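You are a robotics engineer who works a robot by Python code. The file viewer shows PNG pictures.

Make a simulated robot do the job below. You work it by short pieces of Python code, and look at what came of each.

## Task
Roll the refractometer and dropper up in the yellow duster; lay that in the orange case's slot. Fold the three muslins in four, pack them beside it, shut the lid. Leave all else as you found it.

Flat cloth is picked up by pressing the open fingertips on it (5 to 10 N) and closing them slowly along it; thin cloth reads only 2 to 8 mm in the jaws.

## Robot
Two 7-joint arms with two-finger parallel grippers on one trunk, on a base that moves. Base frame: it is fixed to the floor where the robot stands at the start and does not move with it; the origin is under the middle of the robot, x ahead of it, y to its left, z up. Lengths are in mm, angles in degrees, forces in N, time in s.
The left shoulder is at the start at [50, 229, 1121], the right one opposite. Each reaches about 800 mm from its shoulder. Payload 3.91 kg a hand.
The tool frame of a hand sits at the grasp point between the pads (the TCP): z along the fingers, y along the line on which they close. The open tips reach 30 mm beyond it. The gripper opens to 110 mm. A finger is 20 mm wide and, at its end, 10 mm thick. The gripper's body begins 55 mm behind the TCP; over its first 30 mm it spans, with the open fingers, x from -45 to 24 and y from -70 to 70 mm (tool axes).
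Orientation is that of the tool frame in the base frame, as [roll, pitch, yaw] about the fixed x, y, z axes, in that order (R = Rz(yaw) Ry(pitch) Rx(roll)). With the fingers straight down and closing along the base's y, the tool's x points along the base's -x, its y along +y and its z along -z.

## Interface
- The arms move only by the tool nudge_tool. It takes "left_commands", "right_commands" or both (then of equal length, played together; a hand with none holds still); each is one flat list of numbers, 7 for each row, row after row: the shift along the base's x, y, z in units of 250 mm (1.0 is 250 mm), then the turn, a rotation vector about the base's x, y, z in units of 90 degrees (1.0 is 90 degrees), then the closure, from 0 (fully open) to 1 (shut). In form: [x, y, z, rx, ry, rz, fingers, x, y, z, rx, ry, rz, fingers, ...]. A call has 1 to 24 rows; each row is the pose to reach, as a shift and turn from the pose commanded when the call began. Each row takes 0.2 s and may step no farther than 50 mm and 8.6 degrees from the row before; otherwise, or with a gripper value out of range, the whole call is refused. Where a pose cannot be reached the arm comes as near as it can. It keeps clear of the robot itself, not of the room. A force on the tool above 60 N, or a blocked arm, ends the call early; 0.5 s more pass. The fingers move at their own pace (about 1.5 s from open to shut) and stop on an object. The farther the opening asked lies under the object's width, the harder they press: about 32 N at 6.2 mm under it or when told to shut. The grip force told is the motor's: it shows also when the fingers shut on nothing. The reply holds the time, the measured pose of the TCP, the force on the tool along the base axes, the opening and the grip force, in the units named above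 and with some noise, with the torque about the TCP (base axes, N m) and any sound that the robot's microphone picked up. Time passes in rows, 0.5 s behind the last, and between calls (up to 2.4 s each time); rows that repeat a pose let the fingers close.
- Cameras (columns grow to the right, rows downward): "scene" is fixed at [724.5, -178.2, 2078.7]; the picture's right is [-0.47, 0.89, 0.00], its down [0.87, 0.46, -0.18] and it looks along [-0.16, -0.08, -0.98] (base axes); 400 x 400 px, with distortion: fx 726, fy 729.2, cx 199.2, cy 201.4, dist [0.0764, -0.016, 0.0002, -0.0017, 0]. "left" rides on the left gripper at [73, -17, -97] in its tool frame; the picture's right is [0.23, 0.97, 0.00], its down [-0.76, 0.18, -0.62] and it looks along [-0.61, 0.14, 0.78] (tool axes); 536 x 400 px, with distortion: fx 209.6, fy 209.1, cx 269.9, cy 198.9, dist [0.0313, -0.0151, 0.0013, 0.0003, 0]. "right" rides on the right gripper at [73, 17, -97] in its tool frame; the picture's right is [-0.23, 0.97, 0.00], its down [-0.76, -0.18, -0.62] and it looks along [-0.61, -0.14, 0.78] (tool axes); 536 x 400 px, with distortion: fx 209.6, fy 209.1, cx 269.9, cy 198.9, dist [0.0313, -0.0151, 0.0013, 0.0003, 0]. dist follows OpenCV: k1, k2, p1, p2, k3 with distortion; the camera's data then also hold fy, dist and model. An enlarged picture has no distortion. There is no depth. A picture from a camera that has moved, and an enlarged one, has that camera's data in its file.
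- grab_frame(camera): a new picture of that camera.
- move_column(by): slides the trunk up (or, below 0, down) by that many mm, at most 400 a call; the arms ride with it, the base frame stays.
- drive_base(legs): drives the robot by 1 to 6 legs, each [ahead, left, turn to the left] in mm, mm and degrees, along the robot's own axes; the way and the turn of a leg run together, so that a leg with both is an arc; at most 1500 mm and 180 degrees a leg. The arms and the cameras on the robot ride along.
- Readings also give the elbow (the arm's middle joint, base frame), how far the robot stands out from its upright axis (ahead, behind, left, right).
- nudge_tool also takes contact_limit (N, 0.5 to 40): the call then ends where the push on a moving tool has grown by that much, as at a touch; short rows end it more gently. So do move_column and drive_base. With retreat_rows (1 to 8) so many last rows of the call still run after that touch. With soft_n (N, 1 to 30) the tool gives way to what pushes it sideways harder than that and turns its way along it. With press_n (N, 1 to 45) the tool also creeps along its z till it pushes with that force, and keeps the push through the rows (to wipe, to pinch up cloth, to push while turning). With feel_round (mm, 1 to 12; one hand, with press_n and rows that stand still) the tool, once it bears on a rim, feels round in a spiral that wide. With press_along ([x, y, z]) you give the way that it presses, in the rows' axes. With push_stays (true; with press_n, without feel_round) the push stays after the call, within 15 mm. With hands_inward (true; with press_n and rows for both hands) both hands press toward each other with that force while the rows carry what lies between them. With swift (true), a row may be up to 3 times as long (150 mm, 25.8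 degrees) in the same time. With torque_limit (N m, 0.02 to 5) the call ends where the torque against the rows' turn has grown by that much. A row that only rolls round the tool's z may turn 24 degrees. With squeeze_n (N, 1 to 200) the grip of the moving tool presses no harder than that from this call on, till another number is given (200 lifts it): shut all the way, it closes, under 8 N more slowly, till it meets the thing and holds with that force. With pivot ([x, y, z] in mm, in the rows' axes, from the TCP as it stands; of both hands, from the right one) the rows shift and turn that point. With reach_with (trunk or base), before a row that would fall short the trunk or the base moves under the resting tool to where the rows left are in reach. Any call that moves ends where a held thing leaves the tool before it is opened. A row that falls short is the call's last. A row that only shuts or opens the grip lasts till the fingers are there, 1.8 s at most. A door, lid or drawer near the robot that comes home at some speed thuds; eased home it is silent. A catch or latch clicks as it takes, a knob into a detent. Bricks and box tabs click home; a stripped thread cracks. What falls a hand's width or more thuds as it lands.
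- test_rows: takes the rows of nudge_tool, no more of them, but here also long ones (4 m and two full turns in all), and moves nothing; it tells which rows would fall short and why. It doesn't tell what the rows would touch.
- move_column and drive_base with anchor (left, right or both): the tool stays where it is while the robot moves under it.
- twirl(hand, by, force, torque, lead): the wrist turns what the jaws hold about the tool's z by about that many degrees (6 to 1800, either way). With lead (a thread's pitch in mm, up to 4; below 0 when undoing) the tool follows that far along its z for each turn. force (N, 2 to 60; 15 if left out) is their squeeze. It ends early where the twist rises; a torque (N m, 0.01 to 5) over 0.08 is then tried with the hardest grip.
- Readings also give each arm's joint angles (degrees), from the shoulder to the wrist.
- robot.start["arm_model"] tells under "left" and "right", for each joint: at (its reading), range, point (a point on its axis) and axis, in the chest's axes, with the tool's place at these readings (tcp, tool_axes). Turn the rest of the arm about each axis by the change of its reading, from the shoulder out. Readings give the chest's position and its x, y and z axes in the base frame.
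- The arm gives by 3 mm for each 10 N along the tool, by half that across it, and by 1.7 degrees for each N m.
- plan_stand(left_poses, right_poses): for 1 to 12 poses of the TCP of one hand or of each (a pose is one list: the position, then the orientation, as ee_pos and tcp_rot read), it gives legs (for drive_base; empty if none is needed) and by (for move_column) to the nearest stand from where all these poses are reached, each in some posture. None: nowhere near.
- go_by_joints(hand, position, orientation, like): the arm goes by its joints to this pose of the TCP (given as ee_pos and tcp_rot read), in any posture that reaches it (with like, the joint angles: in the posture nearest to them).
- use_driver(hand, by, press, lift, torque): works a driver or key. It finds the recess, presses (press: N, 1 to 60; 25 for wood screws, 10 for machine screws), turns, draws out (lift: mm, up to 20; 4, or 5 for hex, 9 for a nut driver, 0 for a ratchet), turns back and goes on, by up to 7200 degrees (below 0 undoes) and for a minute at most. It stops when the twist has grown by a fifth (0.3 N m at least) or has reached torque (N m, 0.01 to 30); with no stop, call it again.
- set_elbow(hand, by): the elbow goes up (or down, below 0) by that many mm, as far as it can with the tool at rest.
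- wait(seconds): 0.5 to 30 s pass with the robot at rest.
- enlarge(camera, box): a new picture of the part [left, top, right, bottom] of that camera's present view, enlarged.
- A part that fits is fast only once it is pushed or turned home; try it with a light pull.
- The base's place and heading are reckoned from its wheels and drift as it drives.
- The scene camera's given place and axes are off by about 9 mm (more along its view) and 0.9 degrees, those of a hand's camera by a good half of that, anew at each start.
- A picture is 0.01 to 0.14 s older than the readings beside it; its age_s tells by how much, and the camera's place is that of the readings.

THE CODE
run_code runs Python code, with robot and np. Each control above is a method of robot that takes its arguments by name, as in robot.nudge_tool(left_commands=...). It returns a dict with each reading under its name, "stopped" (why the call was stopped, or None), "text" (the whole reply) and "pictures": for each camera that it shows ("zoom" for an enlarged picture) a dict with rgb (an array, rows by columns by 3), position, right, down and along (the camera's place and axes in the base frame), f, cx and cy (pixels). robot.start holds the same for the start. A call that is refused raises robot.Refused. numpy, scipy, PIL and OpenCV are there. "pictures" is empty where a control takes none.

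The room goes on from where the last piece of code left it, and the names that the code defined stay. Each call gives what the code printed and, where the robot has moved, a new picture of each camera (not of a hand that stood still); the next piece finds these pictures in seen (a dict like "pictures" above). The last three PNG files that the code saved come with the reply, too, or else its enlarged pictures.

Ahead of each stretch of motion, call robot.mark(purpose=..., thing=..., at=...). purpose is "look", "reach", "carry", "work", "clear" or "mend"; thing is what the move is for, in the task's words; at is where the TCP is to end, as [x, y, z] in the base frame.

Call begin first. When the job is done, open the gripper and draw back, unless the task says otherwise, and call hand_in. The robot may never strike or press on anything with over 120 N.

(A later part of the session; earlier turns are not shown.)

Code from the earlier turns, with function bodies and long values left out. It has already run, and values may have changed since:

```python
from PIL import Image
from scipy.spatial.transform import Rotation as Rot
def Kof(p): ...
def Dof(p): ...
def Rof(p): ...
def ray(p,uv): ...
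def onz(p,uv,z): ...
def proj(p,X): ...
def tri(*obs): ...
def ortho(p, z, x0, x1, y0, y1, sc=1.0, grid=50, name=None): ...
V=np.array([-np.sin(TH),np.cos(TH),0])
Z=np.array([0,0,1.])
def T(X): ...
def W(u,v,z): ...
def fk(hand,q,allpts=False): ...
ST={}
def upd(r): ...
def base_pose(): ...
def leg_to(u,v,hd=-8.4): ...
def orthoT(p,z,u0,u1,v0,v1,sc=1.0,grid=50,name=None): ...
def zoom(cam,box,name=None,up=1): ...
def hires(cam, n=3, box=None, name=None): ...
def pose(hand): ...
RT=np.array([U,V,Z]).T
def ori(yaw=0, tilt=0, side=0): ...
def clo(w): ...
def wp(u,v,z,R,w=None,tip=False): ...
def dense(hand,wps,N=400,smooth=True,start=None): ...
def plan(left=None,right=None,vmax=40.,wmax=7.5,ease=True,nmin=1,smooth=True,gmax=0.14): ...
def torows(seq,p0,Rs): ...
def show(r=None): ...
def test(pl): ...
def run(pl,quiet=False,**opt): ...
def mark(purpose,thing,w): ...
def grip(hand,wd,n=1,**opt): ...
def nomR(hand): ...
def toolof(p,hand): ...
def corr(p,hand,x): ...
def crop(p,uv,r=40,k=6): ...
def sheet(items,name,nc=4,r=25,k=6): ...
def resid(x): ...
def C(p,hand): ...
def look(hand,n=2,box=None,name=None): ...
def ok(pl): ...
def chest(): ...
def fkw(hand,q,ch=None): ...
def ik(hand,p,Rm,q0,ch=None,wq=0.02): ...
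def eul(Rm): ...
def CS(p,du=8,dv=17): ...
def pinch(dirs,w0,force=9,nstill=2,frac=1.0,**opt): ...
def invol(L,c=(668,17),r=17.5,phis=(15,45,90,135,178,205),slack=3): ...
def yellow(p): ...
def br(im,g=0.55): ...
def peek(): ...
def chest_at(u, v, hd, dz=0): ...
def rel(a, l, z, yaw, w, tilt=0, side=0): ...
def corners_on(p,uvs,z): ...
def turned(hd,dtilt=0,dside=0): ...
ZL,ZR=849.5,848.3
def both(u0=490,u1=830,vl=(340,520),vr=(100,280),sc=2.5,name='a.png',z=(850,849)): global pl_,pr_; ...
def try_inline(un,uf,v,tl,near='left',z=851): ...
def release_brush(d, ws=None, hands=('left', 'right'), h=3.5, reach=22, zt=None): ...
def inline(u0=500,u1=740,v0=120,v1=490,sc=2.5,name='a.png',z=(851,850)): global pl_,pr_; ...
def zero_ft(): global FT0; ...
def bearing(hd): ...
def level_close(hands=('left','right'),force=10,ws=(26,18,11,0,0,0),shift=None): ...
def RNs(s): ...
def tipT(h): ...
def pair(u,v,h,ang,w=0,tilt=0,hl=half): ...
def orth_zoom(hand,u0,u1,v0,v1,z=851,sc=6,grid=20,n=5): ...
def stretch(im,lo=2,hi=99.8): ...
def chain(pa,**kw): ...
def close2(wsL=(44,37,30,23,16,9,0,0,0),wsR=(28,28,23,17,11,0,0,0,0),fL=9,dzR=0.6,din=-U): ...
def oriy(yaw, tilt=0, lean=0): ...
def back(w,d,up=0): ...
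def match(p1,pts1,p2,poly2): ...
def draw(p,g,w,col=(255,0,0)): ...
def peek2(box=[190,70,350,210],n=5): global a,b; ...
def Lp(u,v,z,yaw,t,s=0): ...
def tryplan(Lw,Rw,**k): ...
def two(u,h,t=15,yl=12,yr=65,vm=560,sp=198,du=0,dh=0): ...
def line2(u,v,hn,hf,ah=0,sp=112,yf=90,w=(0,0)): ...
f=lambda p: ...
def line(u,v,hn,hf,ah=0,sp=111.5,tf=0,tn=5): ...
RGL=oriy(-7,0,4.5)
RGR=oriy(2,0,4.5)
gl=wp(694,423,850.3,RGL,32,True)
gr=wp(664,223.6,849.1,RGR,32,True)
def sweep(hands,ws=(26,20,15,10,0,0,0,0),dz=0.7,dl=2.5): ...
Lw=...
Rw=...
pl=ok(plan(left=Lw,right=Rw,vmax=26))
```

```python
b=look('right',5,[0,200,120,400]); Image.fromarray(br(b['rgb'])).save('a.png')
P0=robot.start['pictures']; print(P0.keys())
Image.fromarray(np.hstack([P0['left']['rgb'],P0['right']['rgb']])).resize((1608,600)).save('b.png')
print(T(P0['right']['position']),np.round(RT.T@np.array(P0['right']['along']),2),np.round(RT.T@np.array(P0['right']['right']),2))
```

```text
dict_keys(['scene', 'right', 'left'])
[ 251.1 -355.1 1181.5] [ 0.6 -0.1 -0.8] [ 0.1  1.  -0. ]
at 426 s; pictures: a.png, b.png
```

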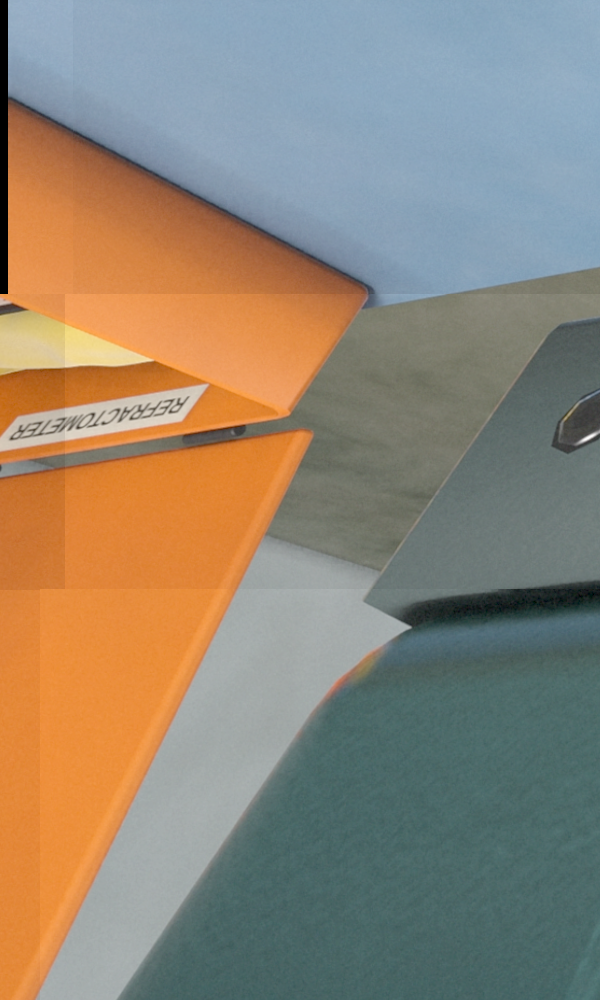

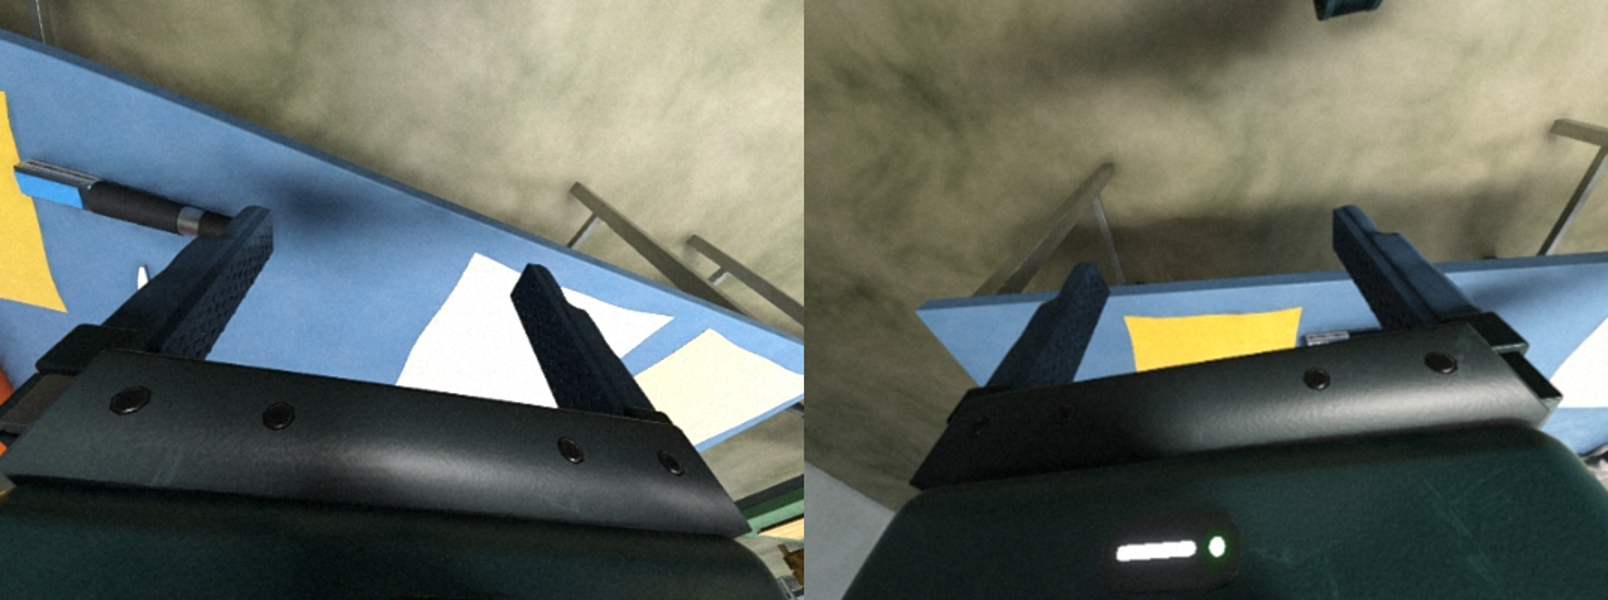

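```python
lid_far=b
leg=leg_to(286,-478); print(leg)
mark('carry','third and cream muslins',W(711,-381,1127)); r=upd(robot.drive_base(legs=[leg])); show(r)
a=look('left',2,[0,0,536,330]); b=look('right',2,[0,0,536,330])
Image.fromarray(np.vstack([br(a['rgb']),br(b['rgb'])])).save('a.png')
```

```text
[-6.82059245876932, -972.495706185588, -0.3000000000000007]
L tcp [ 700.5 -394.  1126.9] tip [ 704.5 -394.  1097.2] z [0.14, -0.0, -0.99] y [0.02, 1.0, 0.0] F [ 0.1 -0.8  0.2] w 2.4 gf 31.7 q [113, 30, -82, 100, -74, 102, -108] elb [ 581.5 -119.4 1232. ]
R tcp [ 697.5 -598.6 1127.4] tip [ 701.6 -598.6 1097.7] z [0.14, -0.0, -0.99] y [0.02, 1.0, 0.0] F [ 0.4 -0.2 -0.2] w 2.4 gf 5.4 q [113, 33, -82, 102, -74, 103, -108] elb [ 571.  -867.9 1229. ]
t 435.2 chest [ 274.8 -485.5 1121.1] stopped None
at 437 s; pictures: scene, right, left, a.png
```

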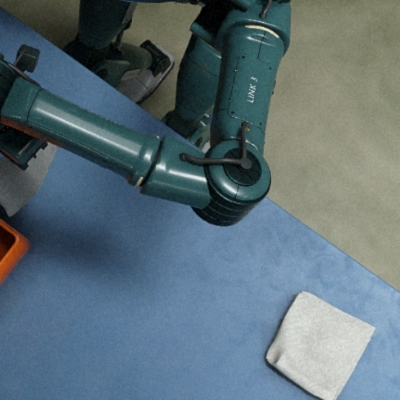

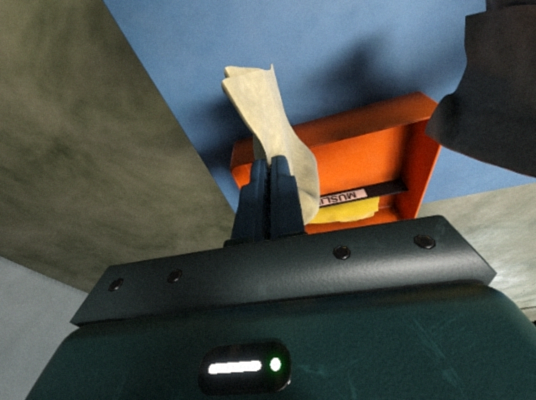

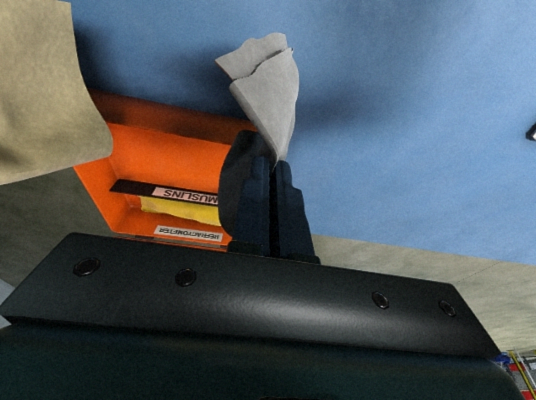

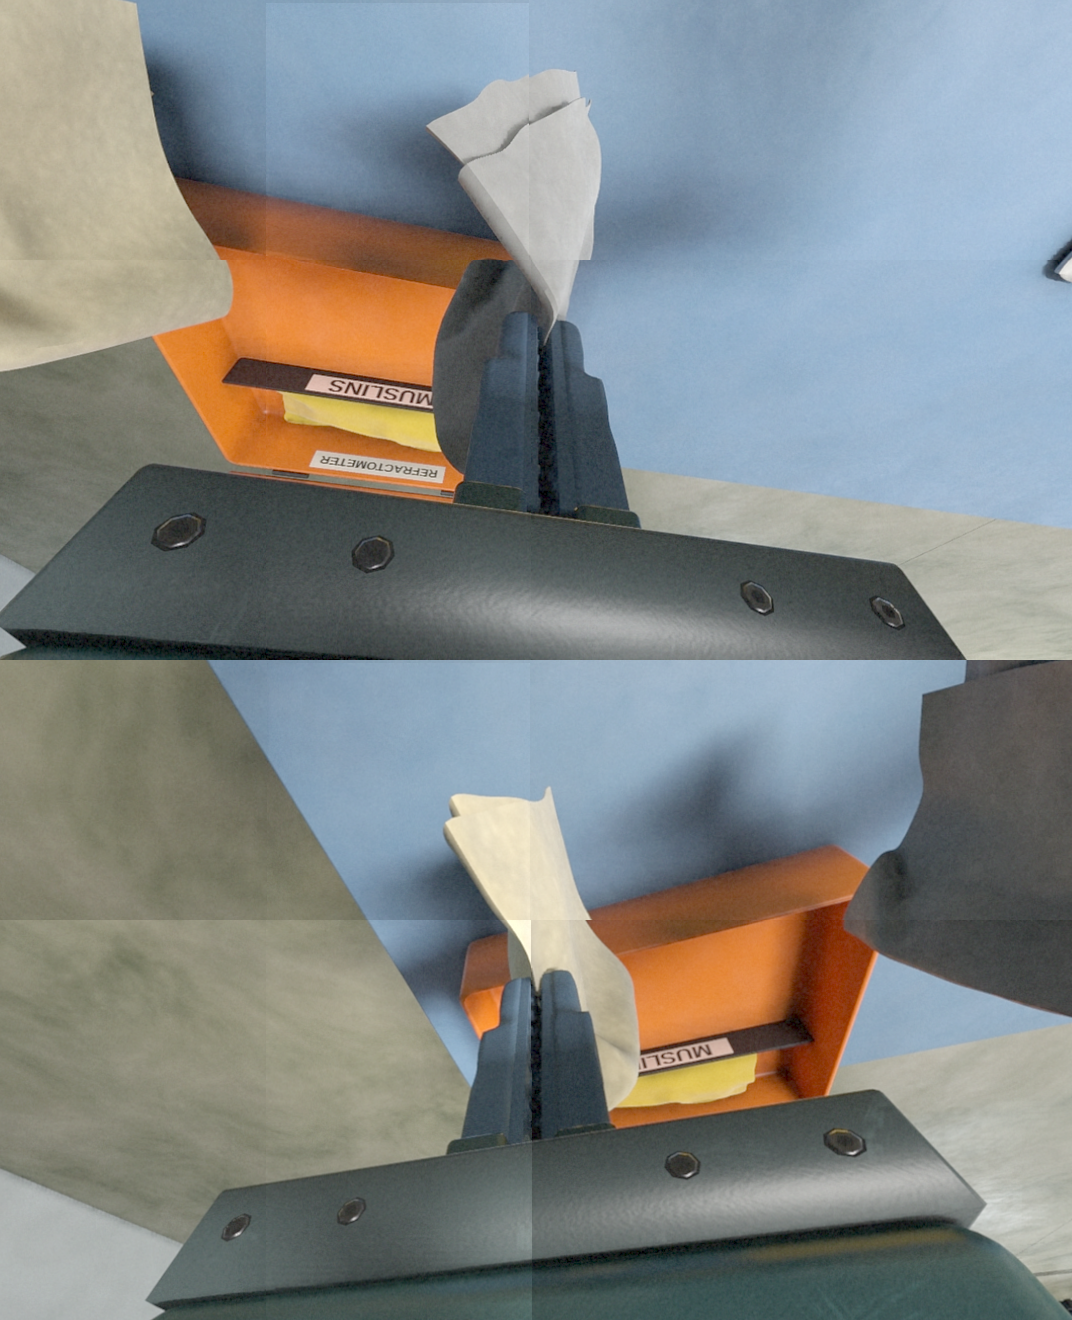

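```python
a=look('left',4,[60,70,300,260]); b=look('right',4,[215,70,460,250])
Image.fromarray(np.hstack([orthoT(a,930,760,1130,-740,-330,2,20),orthoT(b,930,760,1130,-740,-330,2,20)])).save('a.png')
Image.fromarray(np.hstack([orthoT(a,853,760,1130,-740,-330,2,20),orthoT(b,853,760,1130,-740,-330,2,20)])).save('b.png')
print(base_pose())
```

```text
[ 199.9 -518.4   -8.6]
at 437 s; pictures: a.png, b.png
```

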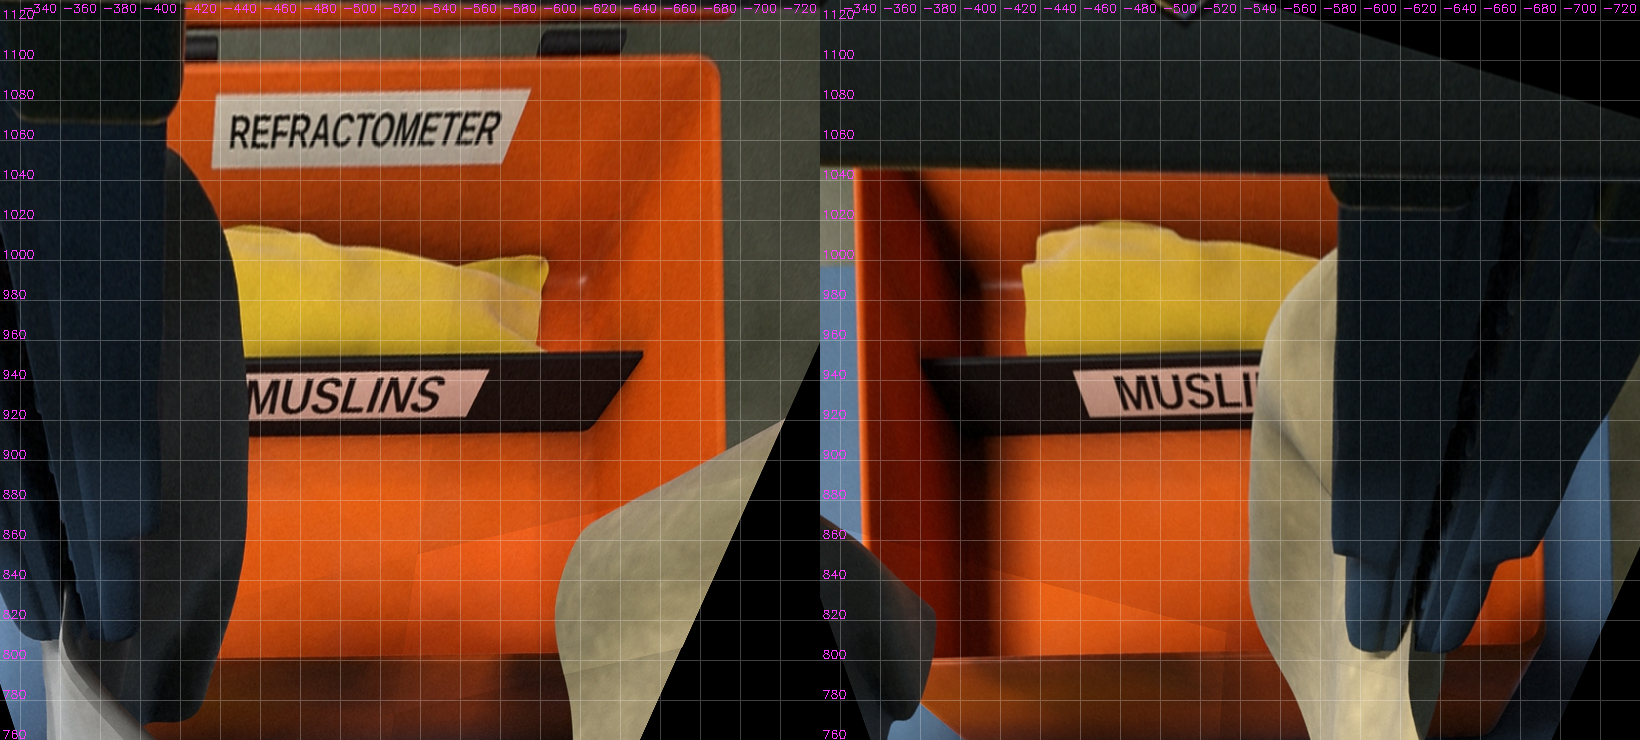

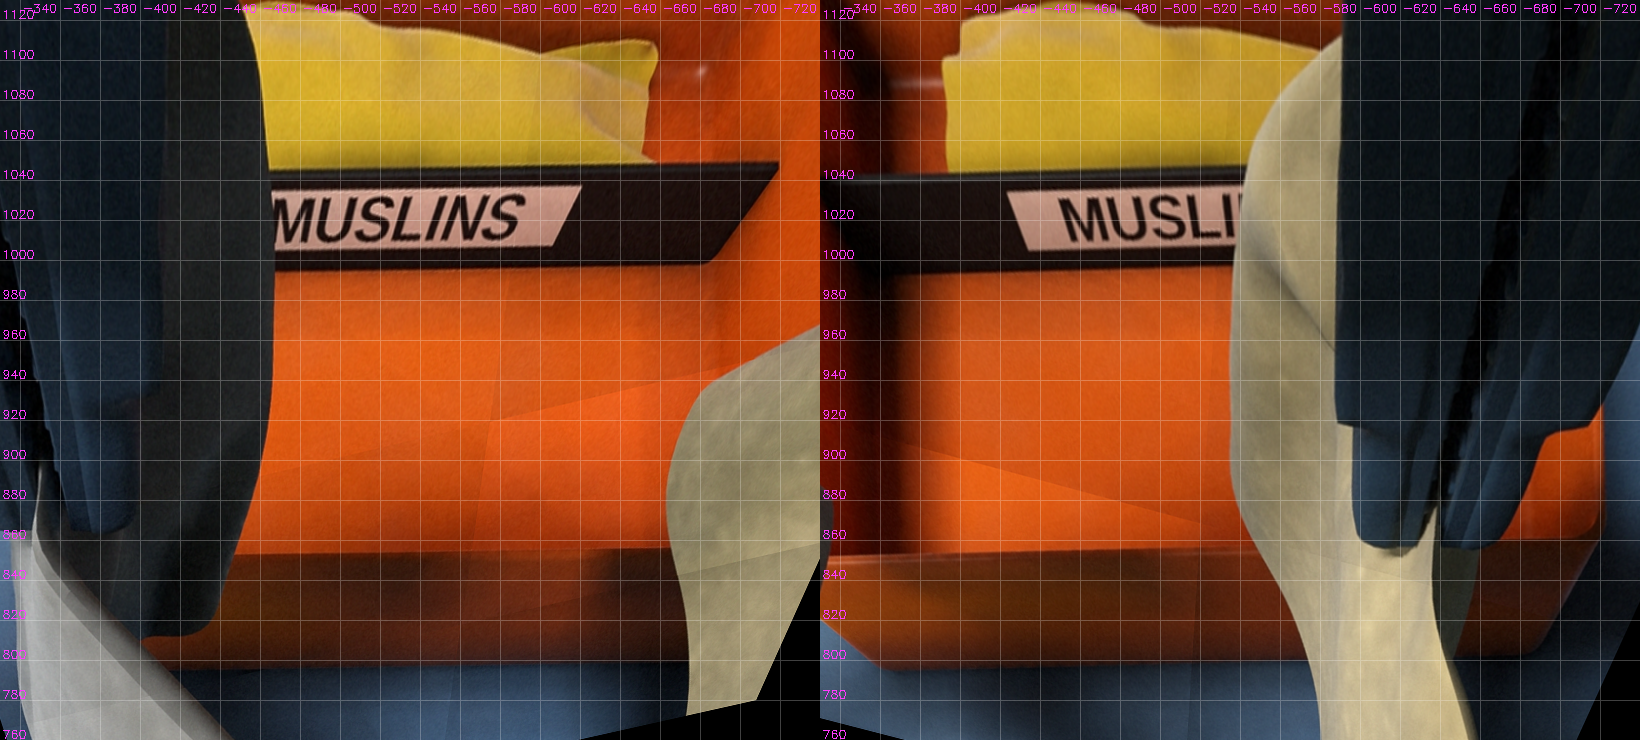

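```python
def onv(p,px,v):
    o,d=ray(p,px); return o+d*((v-o@V)/(d@V))
print('case foot',T(onz(lid_far,(372,292),850)),T(onz(lid_far,(10,98),850)))
for v in(-350,-360,-370):
    print(v,[T(onv(lid_far,px,v)).tolist() for px in[(370,292),(290,415),(312,432),(170,730),(38,998)]])
```

```text
case foot [1101.8 -375.5  850. ] [ 885.9 -375.1  850. ]
-350 [[1085.0300953793999, -349.99999999999994, 862.6321502167143], [1086.7179032768595, -349.9999999999999, 942.0931118632104], [1103.562986284296, -350.0, 945.8257775424955], [1127.1727147851852, -349.99999999999983, 1092.1285419336548], [1141.7618022104796, -350.0, 1193.7618749994028]]
-360 [[1091.1707231082687, -359.99999999999983, 857.9118081055226], [1092.8809831040023, -359.9999999999999, 938.4298007817547], [1109.9501481646687, -360.0, 942.2121203208078], [1133.873945550605, -360.00000000000006, 1090.461080158048], [1148.657104602828, -359.9999999999999, 1193.4463926672856]]
-370 [[1097.3113508371373, -370.0, 853.1914659943308], [1099.0440629311454, -369.9999999999999, 934.7664897002987], [1116.337310045041, -369.9999999999999, 938.5984630991202], [1140.575176316024, -369.99999999999983, 1088.7936183824409], [1155.5524069951764, -370.00000000000006, 1193.1309103351684]]
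at 437 s; pictures: none, as the robot has not moved
```

```python
a=look('left',3,[0,0,200,220]); b=look('right',3,[390,0,536,220])
Image.fromarray(np.hstack([br(a['rgb']),br(b['rgb'])])).save('a.png')
s0=CS(robot.grab_frame(camera='scene')['pictures']['scene'])
print('edge (scene frame)',T(onz(s0,(300,219),849)),T(onz(s0,(395,289),849)),T(onz(s0,(10,13),849)))
print('case corner (scene frame)',T(onz(s0,(30,243),850)),T(onz(s0,(20,233),930)))
z=zoom('scene',[0,170,80,300],'b.png',2)
```

```text
edge (scene frame) [495.8 -25.9 849. ] [499.3 169.4 849. ] [ 497.  -656.2  849. ]
case corner (scene frame) [ 799.4 -372.5  850. ] [ 793.  -374.4  930. ]
at 437 s; pictures: a.png, b.png
```

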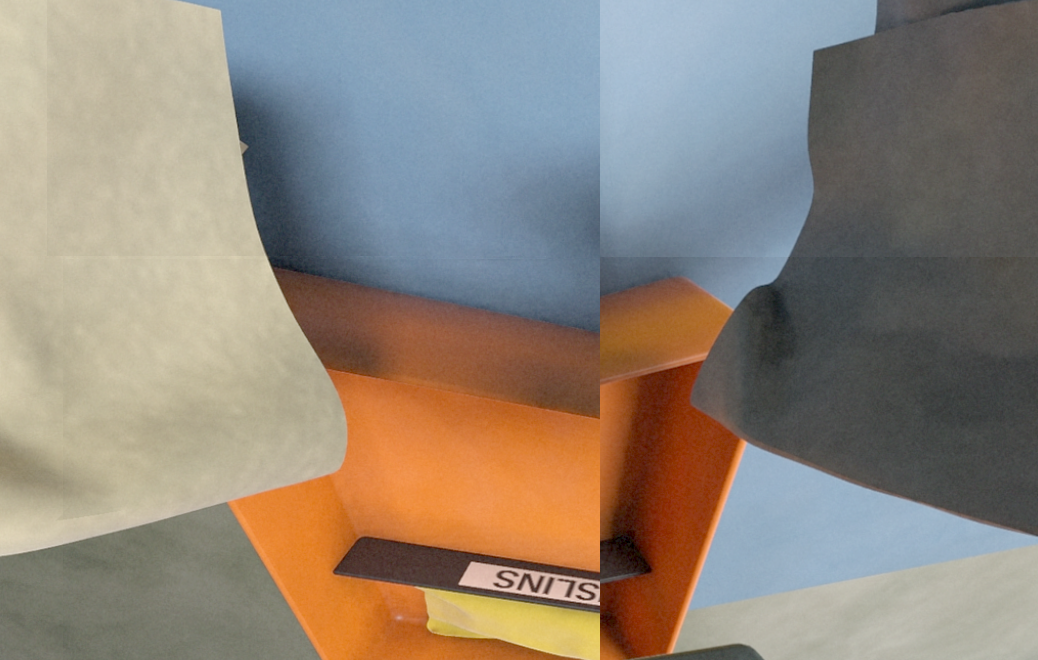

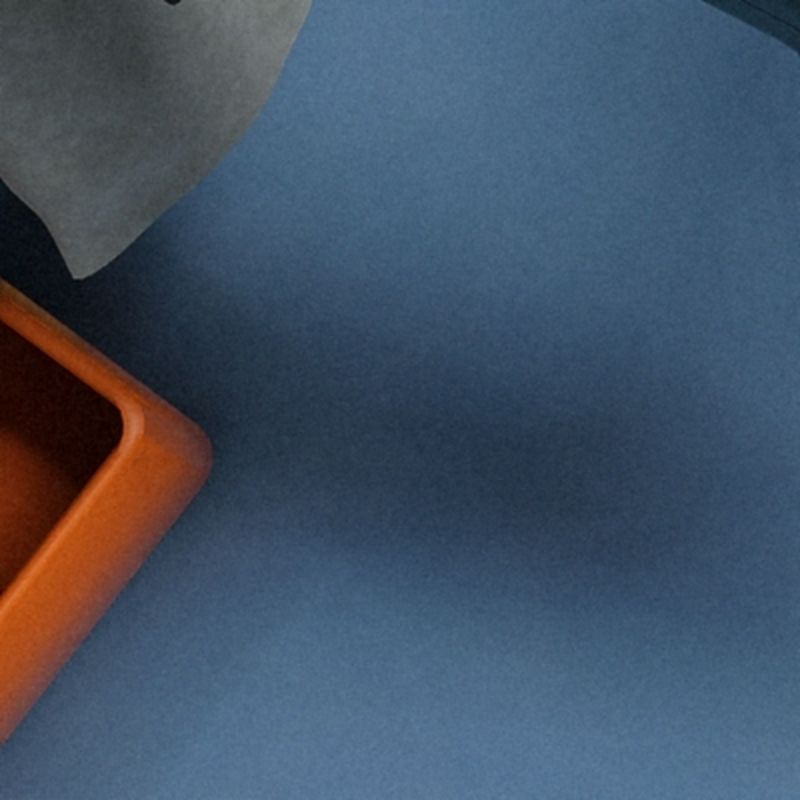

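```python
z=zoom('scene',[40,0,260,170],'b.png',2); z=CS(z); print(z['rgb'].shape)
b=look('right',2,[0,0,300,330]); print('right end',T(onz(b,(213,0),849)),T(onz(b,(400,305),849)))
p=C(robot.start['pictures']['right'],'right'); print('leg foot (start frame)',T(onz(p,((1108-804)/1.5,168/1.5),0)),'corner',T(onz(p,((918-804)/1.5,310/1.5),849)))
```

```text
(400, 400, 3)
right end [ 577.8 -771.4  849. ] [ 811.3 -764.6  849. ]
leg foot (start frame) [ 544.9 -748.     0. ] corner [ 497.7 -779.3  849. ]
at 437 s; pictures: b.png
```

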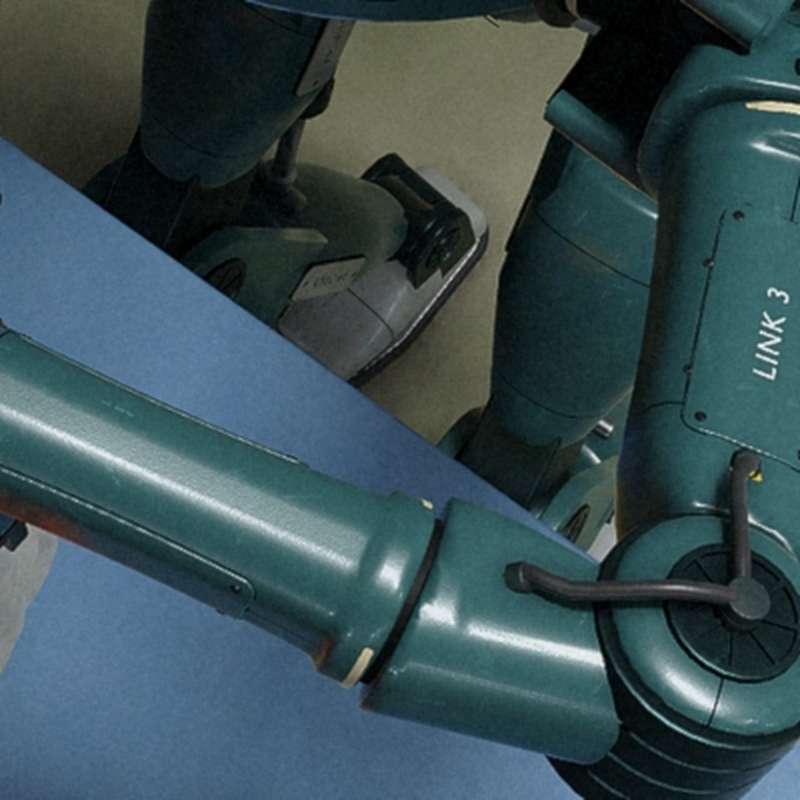

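```python
mark('carry','third and cream muslins',W(741,-598,1127)); r=upd(robot.drive_base(legs=[[39,0,0]])); show(r)
a=look('left',3,[0,0,330,250]); b=look('right',3,[200,0,536,250])
def ext(p,v,pxs): return [T(onv(p,px,v)).tolist() for px in pxs]
Image.fromarray(np.hstack([br(a['rgb']),br(b['rgb'])])).save('a.png')
Image.fromarray(np.hstack([orthoT(a,930,760,1130,-740,-330,2,20),orthoT(b,930,760,1130,-740,-330,2,20)])).save('b.png')
```

```text
L tcp [ 737.8 -392.7 1127. ] tip [ 741.9 -392.7 1097.3] z [0.14, -0.0, -0.99] y [0.01, 1.0, 0.0] F [-0.2 -0.3  0.2] w 2.4 gf 32.2 q [113, 30, -82, 100, -74, 102, -108] elb [ 620.  -118.8 1232.1]
R tcp [ 735.3 -597.7 1127.5] tip [ 739.4 -597.7 1097.8] z [0.14, -0.0, -0.99] y [0.01, 1.0, 0.0] F [ 0.2 -0.1 -0.1] w 2.4 gf 5.0 q [113, 33, -82, 102, -74, 103, -108] elb [ 609.1 -867.4 1229.1]
t 438.2 chest [ 312.5 -484.7 1121.3] stopped None
at 440 s; pictures: scene, right, left, a.png, b.png
```

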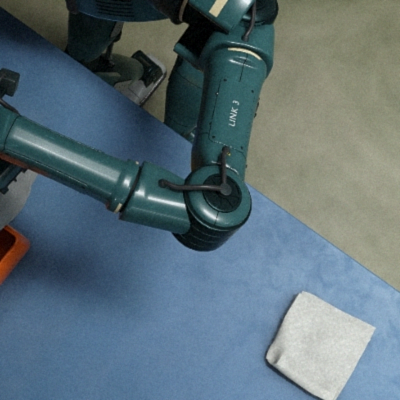

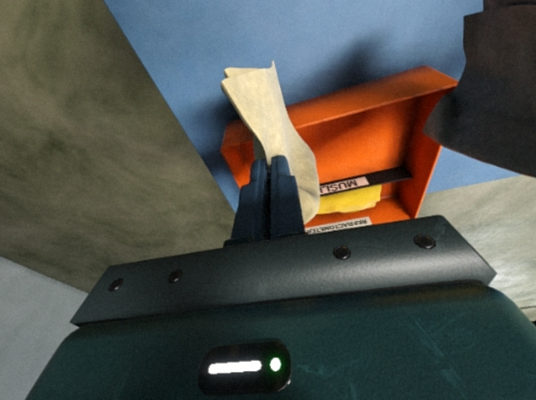

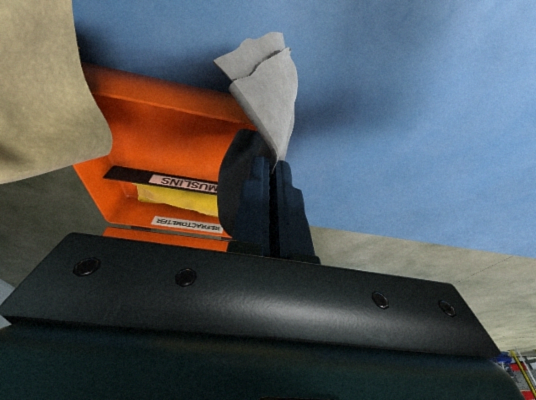

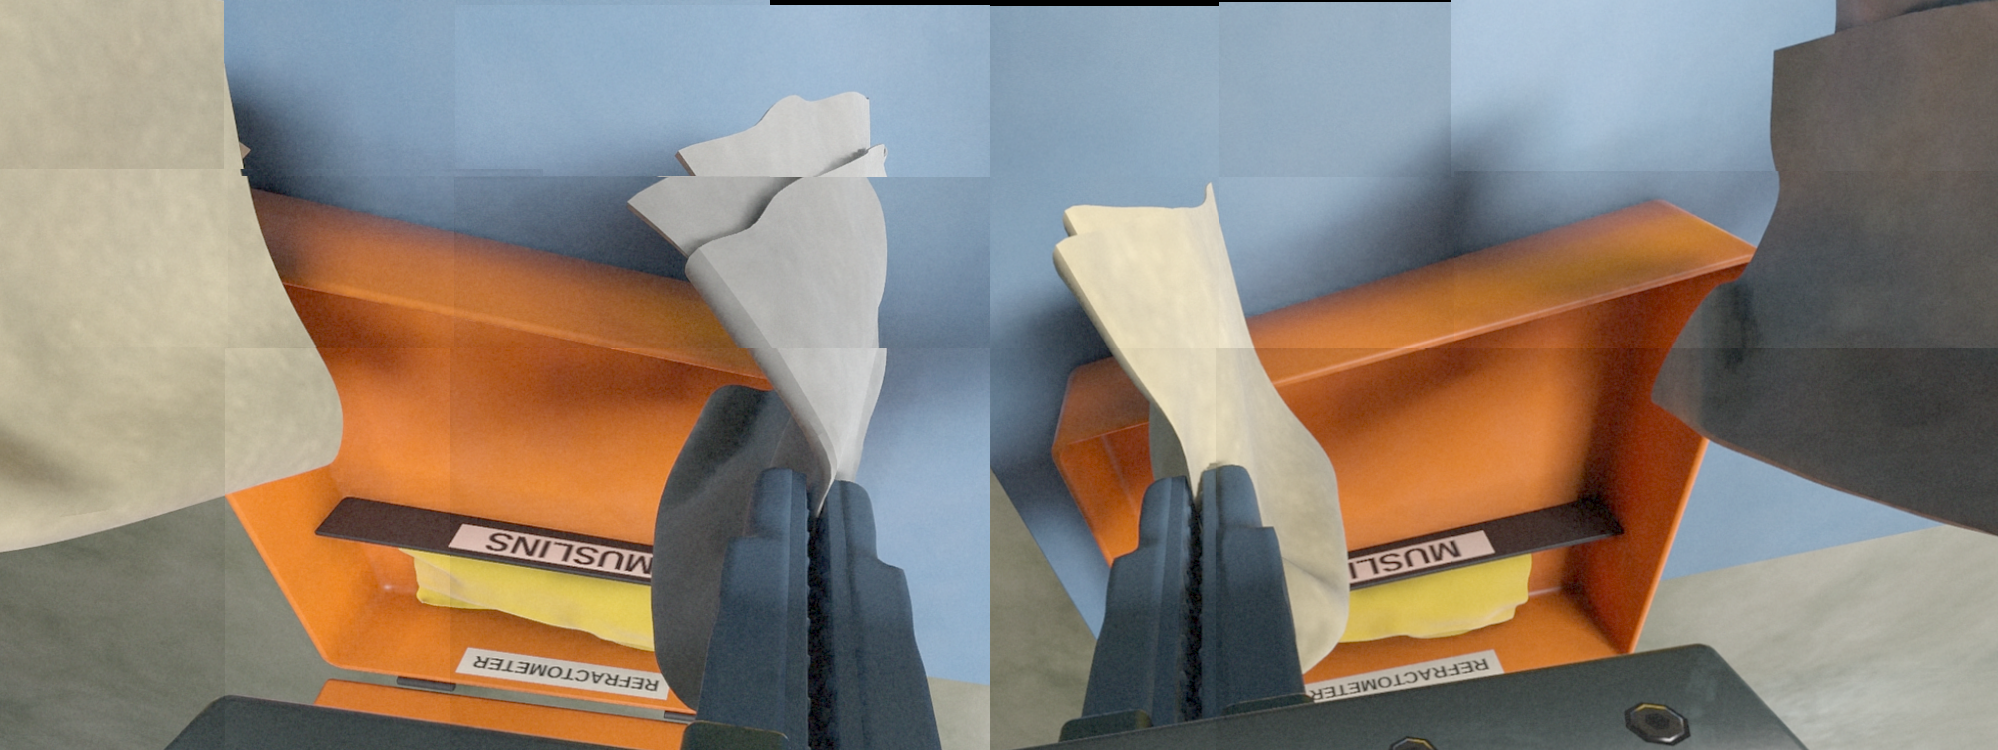

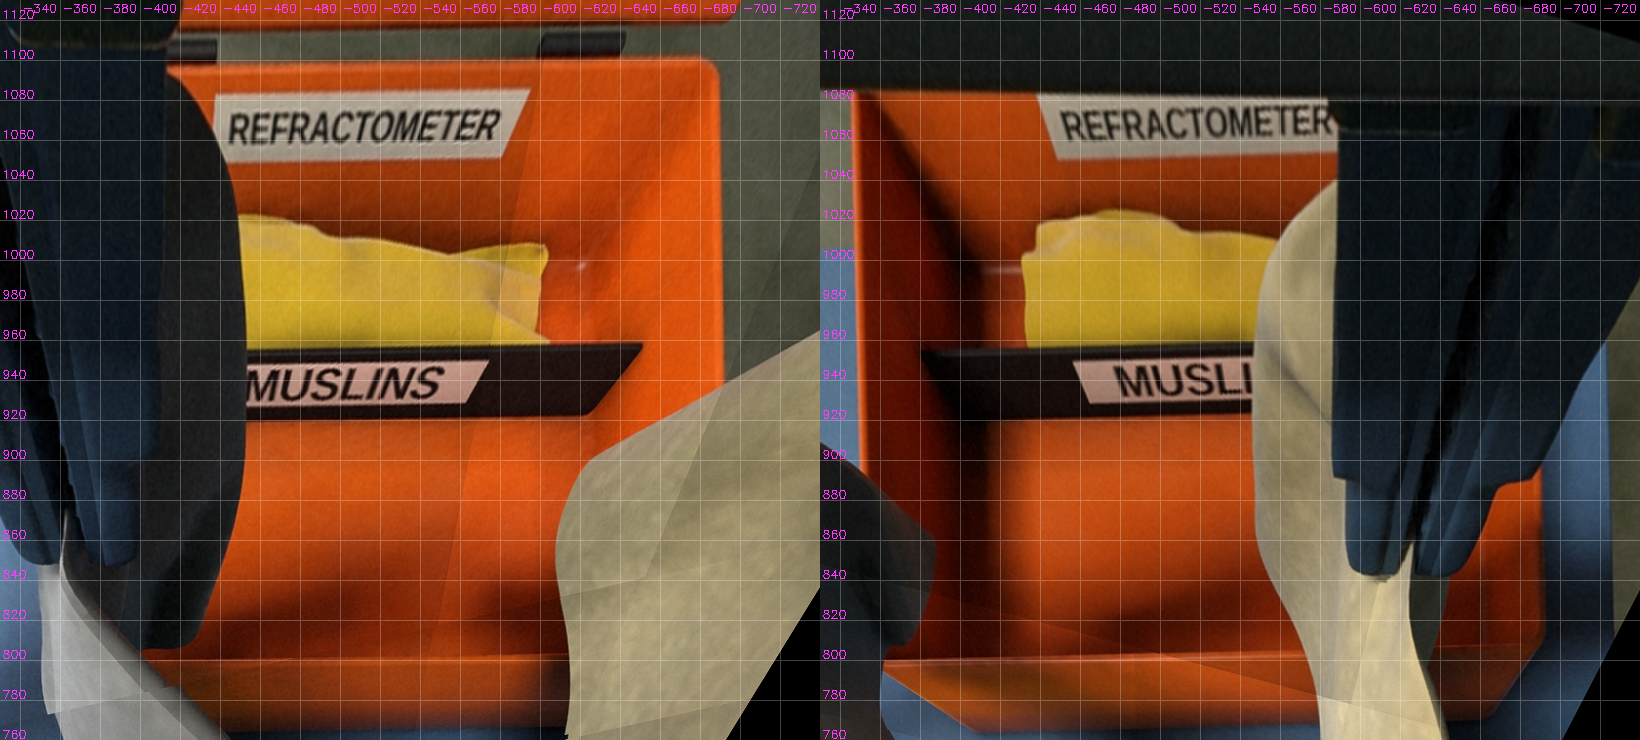

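```python
a=look('left',1,[0,0,536,400]) if False else C(robot.grab_frame(camera='left')['pictures']['left'],'left')
b=C(robot.grab_frame(camera='right')['pictures']['right'],'right')
Image.fromarray(np.hstack([br(a['rgb'])[:250,:320],br(b['rgb'])[:250,200:]])).resize((656*3,750),Image.BICUBIC).save('a.png')
print('cream near-bottom',[(T(x),e) for x,e in[tri((a,(74,3)),(b,(273.5,63)))]])
print('cream far-bottom',[(T(x),e) for x,e in[tri((a,(113,154)),(b,(315,158)))]])
print('third near-bottom',[(T(x),e) for x,e in[tri((a,(290,47)),(b,(465,16)))]])
print('third far-bottom',[(T(x),e) for x,e in[tri((a,(238,130)),(b,(424,134)))]])
```

```text
cream near-bottom [(array([ 709.1, -582.8,  953.4]), [1.7, 1.7])]
cream far-bottom [(array([ 816.7, -554.6, 1008.5]), [9.2, 9.2])]
third near-bottom [(array([ 711. , -384.4,  939.8]), [10.8, 10.8])]
third far-bottom [(array([ 797.3, -427.3,  990.1]), [18.0, 18.0])]
at 440 s; pictures: a.png
```

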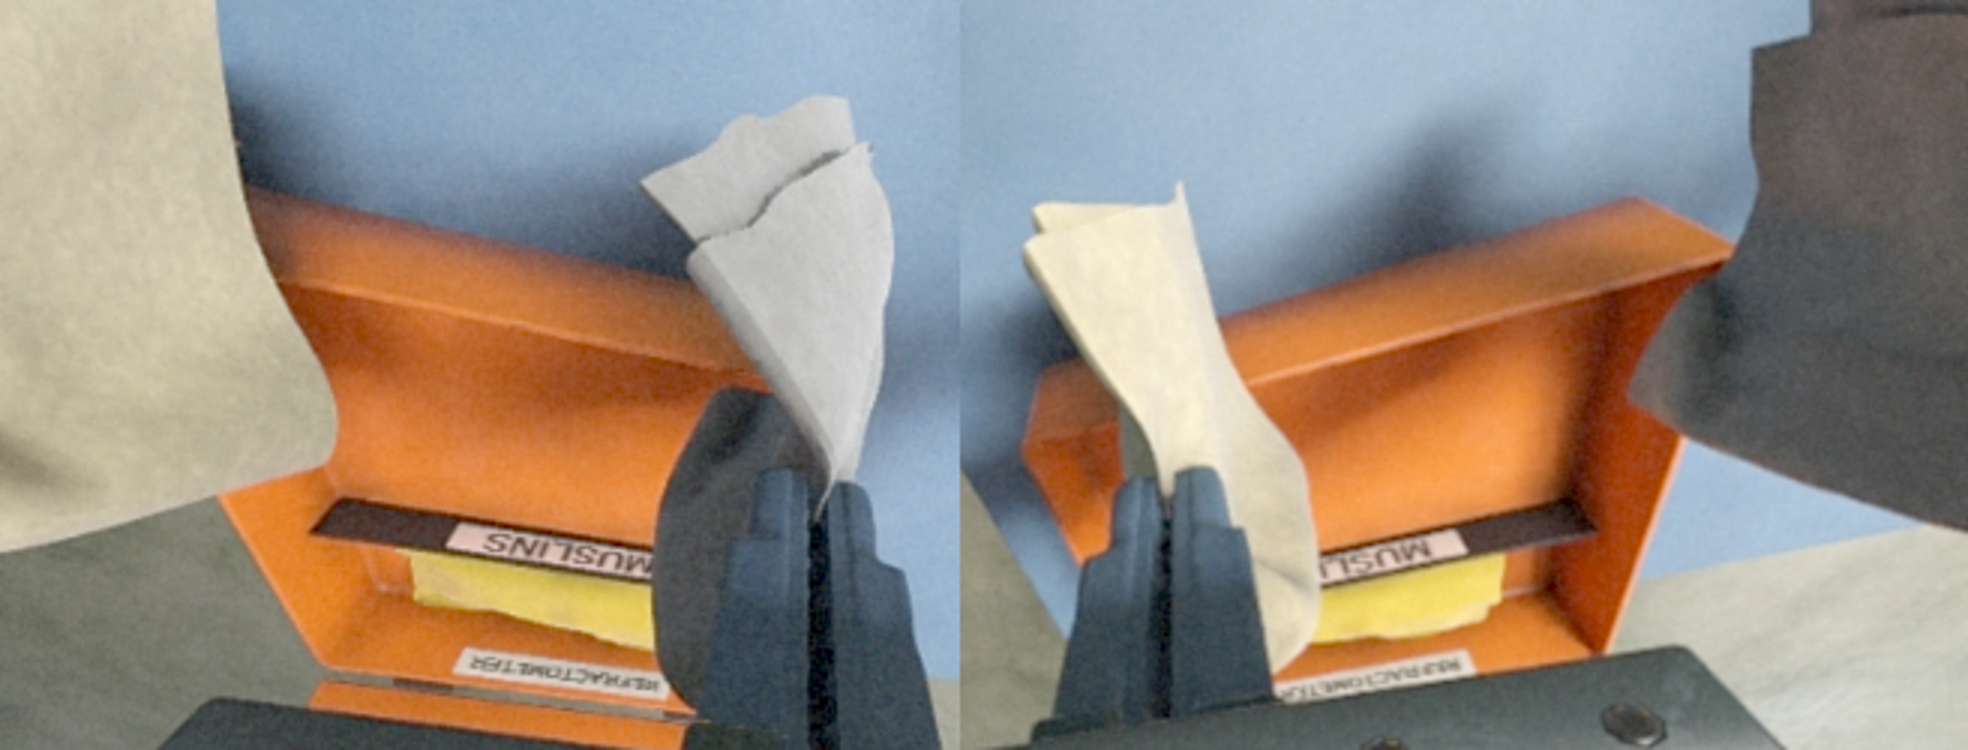

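```python
ZF=853
Rw=[wp(800,-560,1098,oriy(0,5),0,True),wp(868,-512,1092,oriy(1,1),0,True),wp(880,-502,1045,oriy(1,0),0,True),wp(881,-502,ZF+152,oriy(1,0),0,True)]
Lw=[wp(760,-350,1097,oriy(0,7),0,True),wp(785,-300,1095,oriy(0,5),0,True),wp(795,-290,1092,oriy(0,4),0,True),wp(798,-288,1092,oriy(0,4),0,True)]
Rb=[wp(u,v,ZF+h,oriy(1,0),0,True) for u,v,h in[(883,-512,122),(887,-535,99),(892,-563,70),(896,-590,40),(899,-613,17),(900,-628,9)]]
pl=plan(left=Lw,right=Rw,vmax=26); ok(chain(pl,right=Rb,vmax=20))
mark('carry','cream muslin',Rb[-1]); r=run(pl)
a=look('left',2,[0,0,536,300]); b=look('right',2,[0,0,536,300])
Image.fromarray(np.vstack([br(a['rgb']),br(b['rgb'])])).save('a.png')
```

```text
L tcp [ 796.1 -288.4 1121.6] tip [ 798.3 -288.4 1091.7] z [0.07, -0.0, -1.0] y [0.0, 1.0, 0.0] F [-0.2 -0.2  0.2] w 2.4 gf 32.1 q [112, 40, -87, 90, -76, 104, -128] elb [ 595.   -71.8 1218.2]
R tcp [ 881.4 -501.4 1034.6] tip [ 881.5 -501.4 1004.6] z [0.0, 0.0, -1.0] y [-0.02, 1.0, -0.0] F [0.  0.  0.1] w 2.4 gf 5.6 q [101, 2, -89, 50, -82, 98, -133] elb [ 666.7 -708.3 1181. ]
t 442.6 chest [ 312.9 -484.7 1121.8] stopped None
left joints allow a turn about the tool's z of: [40.0, -320.0]
right joints allow a turn about the tool's z of: [310.0, -30.0]
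at 444 s; pictures: scene, right, left, a.png
```

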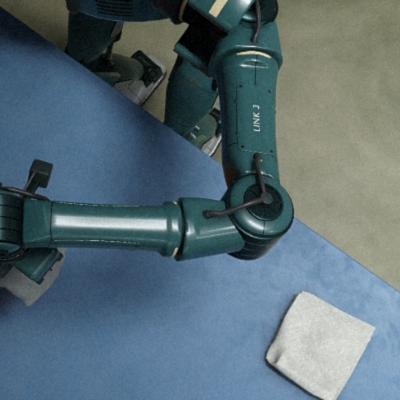

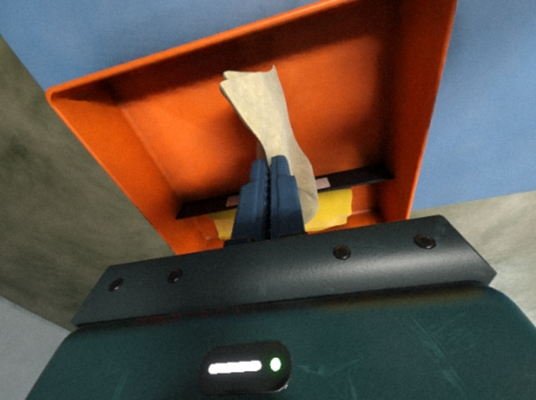

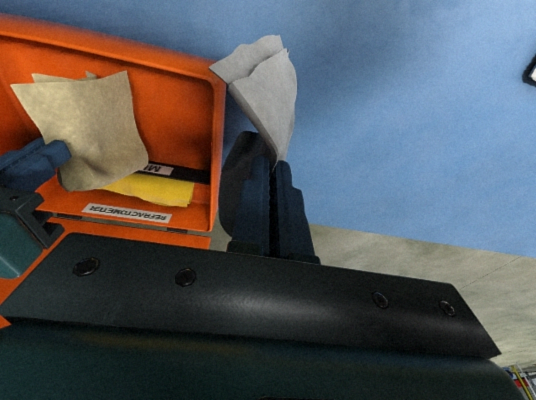

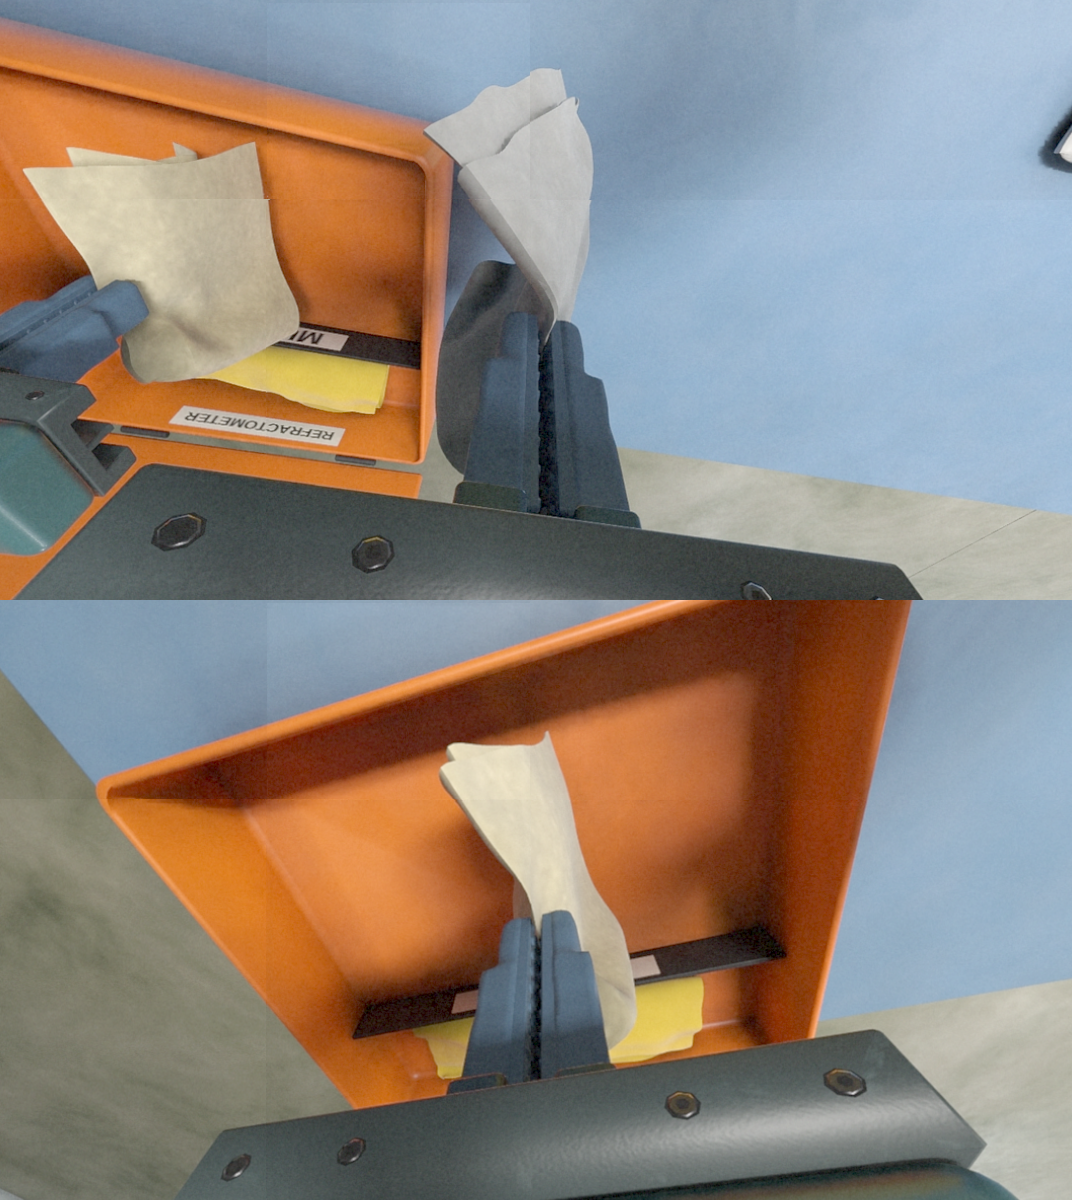

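```python
for nm,p1,p2 in[('near-bottom',(255,142),(548,132)),('near-top',(23,168),(441,168)),('near-top inner',(68,148),(447,146))]:
    X,e=tri((a,p1),(b,p2)); print(nm,T(X),e)
sil=[(575,225),(592,290),(620,325),(631,360),(635,410),(628,435),(610,448)]
match(a,[(298,310),(296,330),(250,355),(200,375),(140,382)],b,sil)
```

```text
near-bottom [ 832.9 -488.5  869.1] [2.0, 2.0]
near-top [ 821.  -518.6 1003.6] [1.5, 1.5]
near-top inner [ 819.2 -520.9  975.9] [1.0, 1.0]
(298, 310) [ 943.5 -463.5  903.6] 0.0
(296, 330) [ 954.8 -461.6  916.4] 0.0
(250, 355) [ 939.8 -467.5  971.3] 0.1
(200, 375) [ 927.1 -474.8 1010.1] 0.0
(140, 382) [ 909.4 -484.2 1037.5] 1.0
at 444 s; pictures: none, as the robot has not moved
```

```python
Rb=[wp(u,v,ZF+h,oriy(1,0),0,True) for u,v,h in[(883,-510,122),(887,-530,97),(892,-560,69),(896,-589,40),(899,-613,18),(900,-630,10)]]
pl=ok(plan(right=Rb,vmax=19)); mark('carry','cream muslin',Rb[-1]); r=run(pl)
a=look('left',3,[0,0,260,260]); b=look('right',2,[0,0,536,300])
Image.fromarray(np.hstack([orthoT(a,856,780,1020,-710,-440,3,20),orthoT(b,856,780,1020,-710,-440,3,20)])).save('a.png')
```

```text
L tcp [ 796.  -288.2 1121.5] tip [ 798.3 -288.2 1091.6] z [0.07, -0.0, -1.0] y [0.0, 1.0, 0.0] F [-0.2 -0.1  0.2] w 2.4 gf 31.9 q [112, 40, -87, 90, -76, 104, -128] elb [ 595.   -71.8 1218.2]
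R tcp [ 899.9 -630.2  893.5] tip [ 899.8 -630.3  863.5] z [-0.01, -0.0, -1.0] y [-0.02, 1.0, -0.0] F [-0.4  0.1  0.6] w 2.4 gf 5.3 q [88, 20, -94, 60, -89, 85, -142] elb [ 657.7 -805.7 1110.9]
t 446.5 chest [ 312.9 -484.7 1121.8] stopped None
right joints allow a turn about the tool's z of: [310.0, -30.0]
at 447 s; pictures: scene, right, a.png
```

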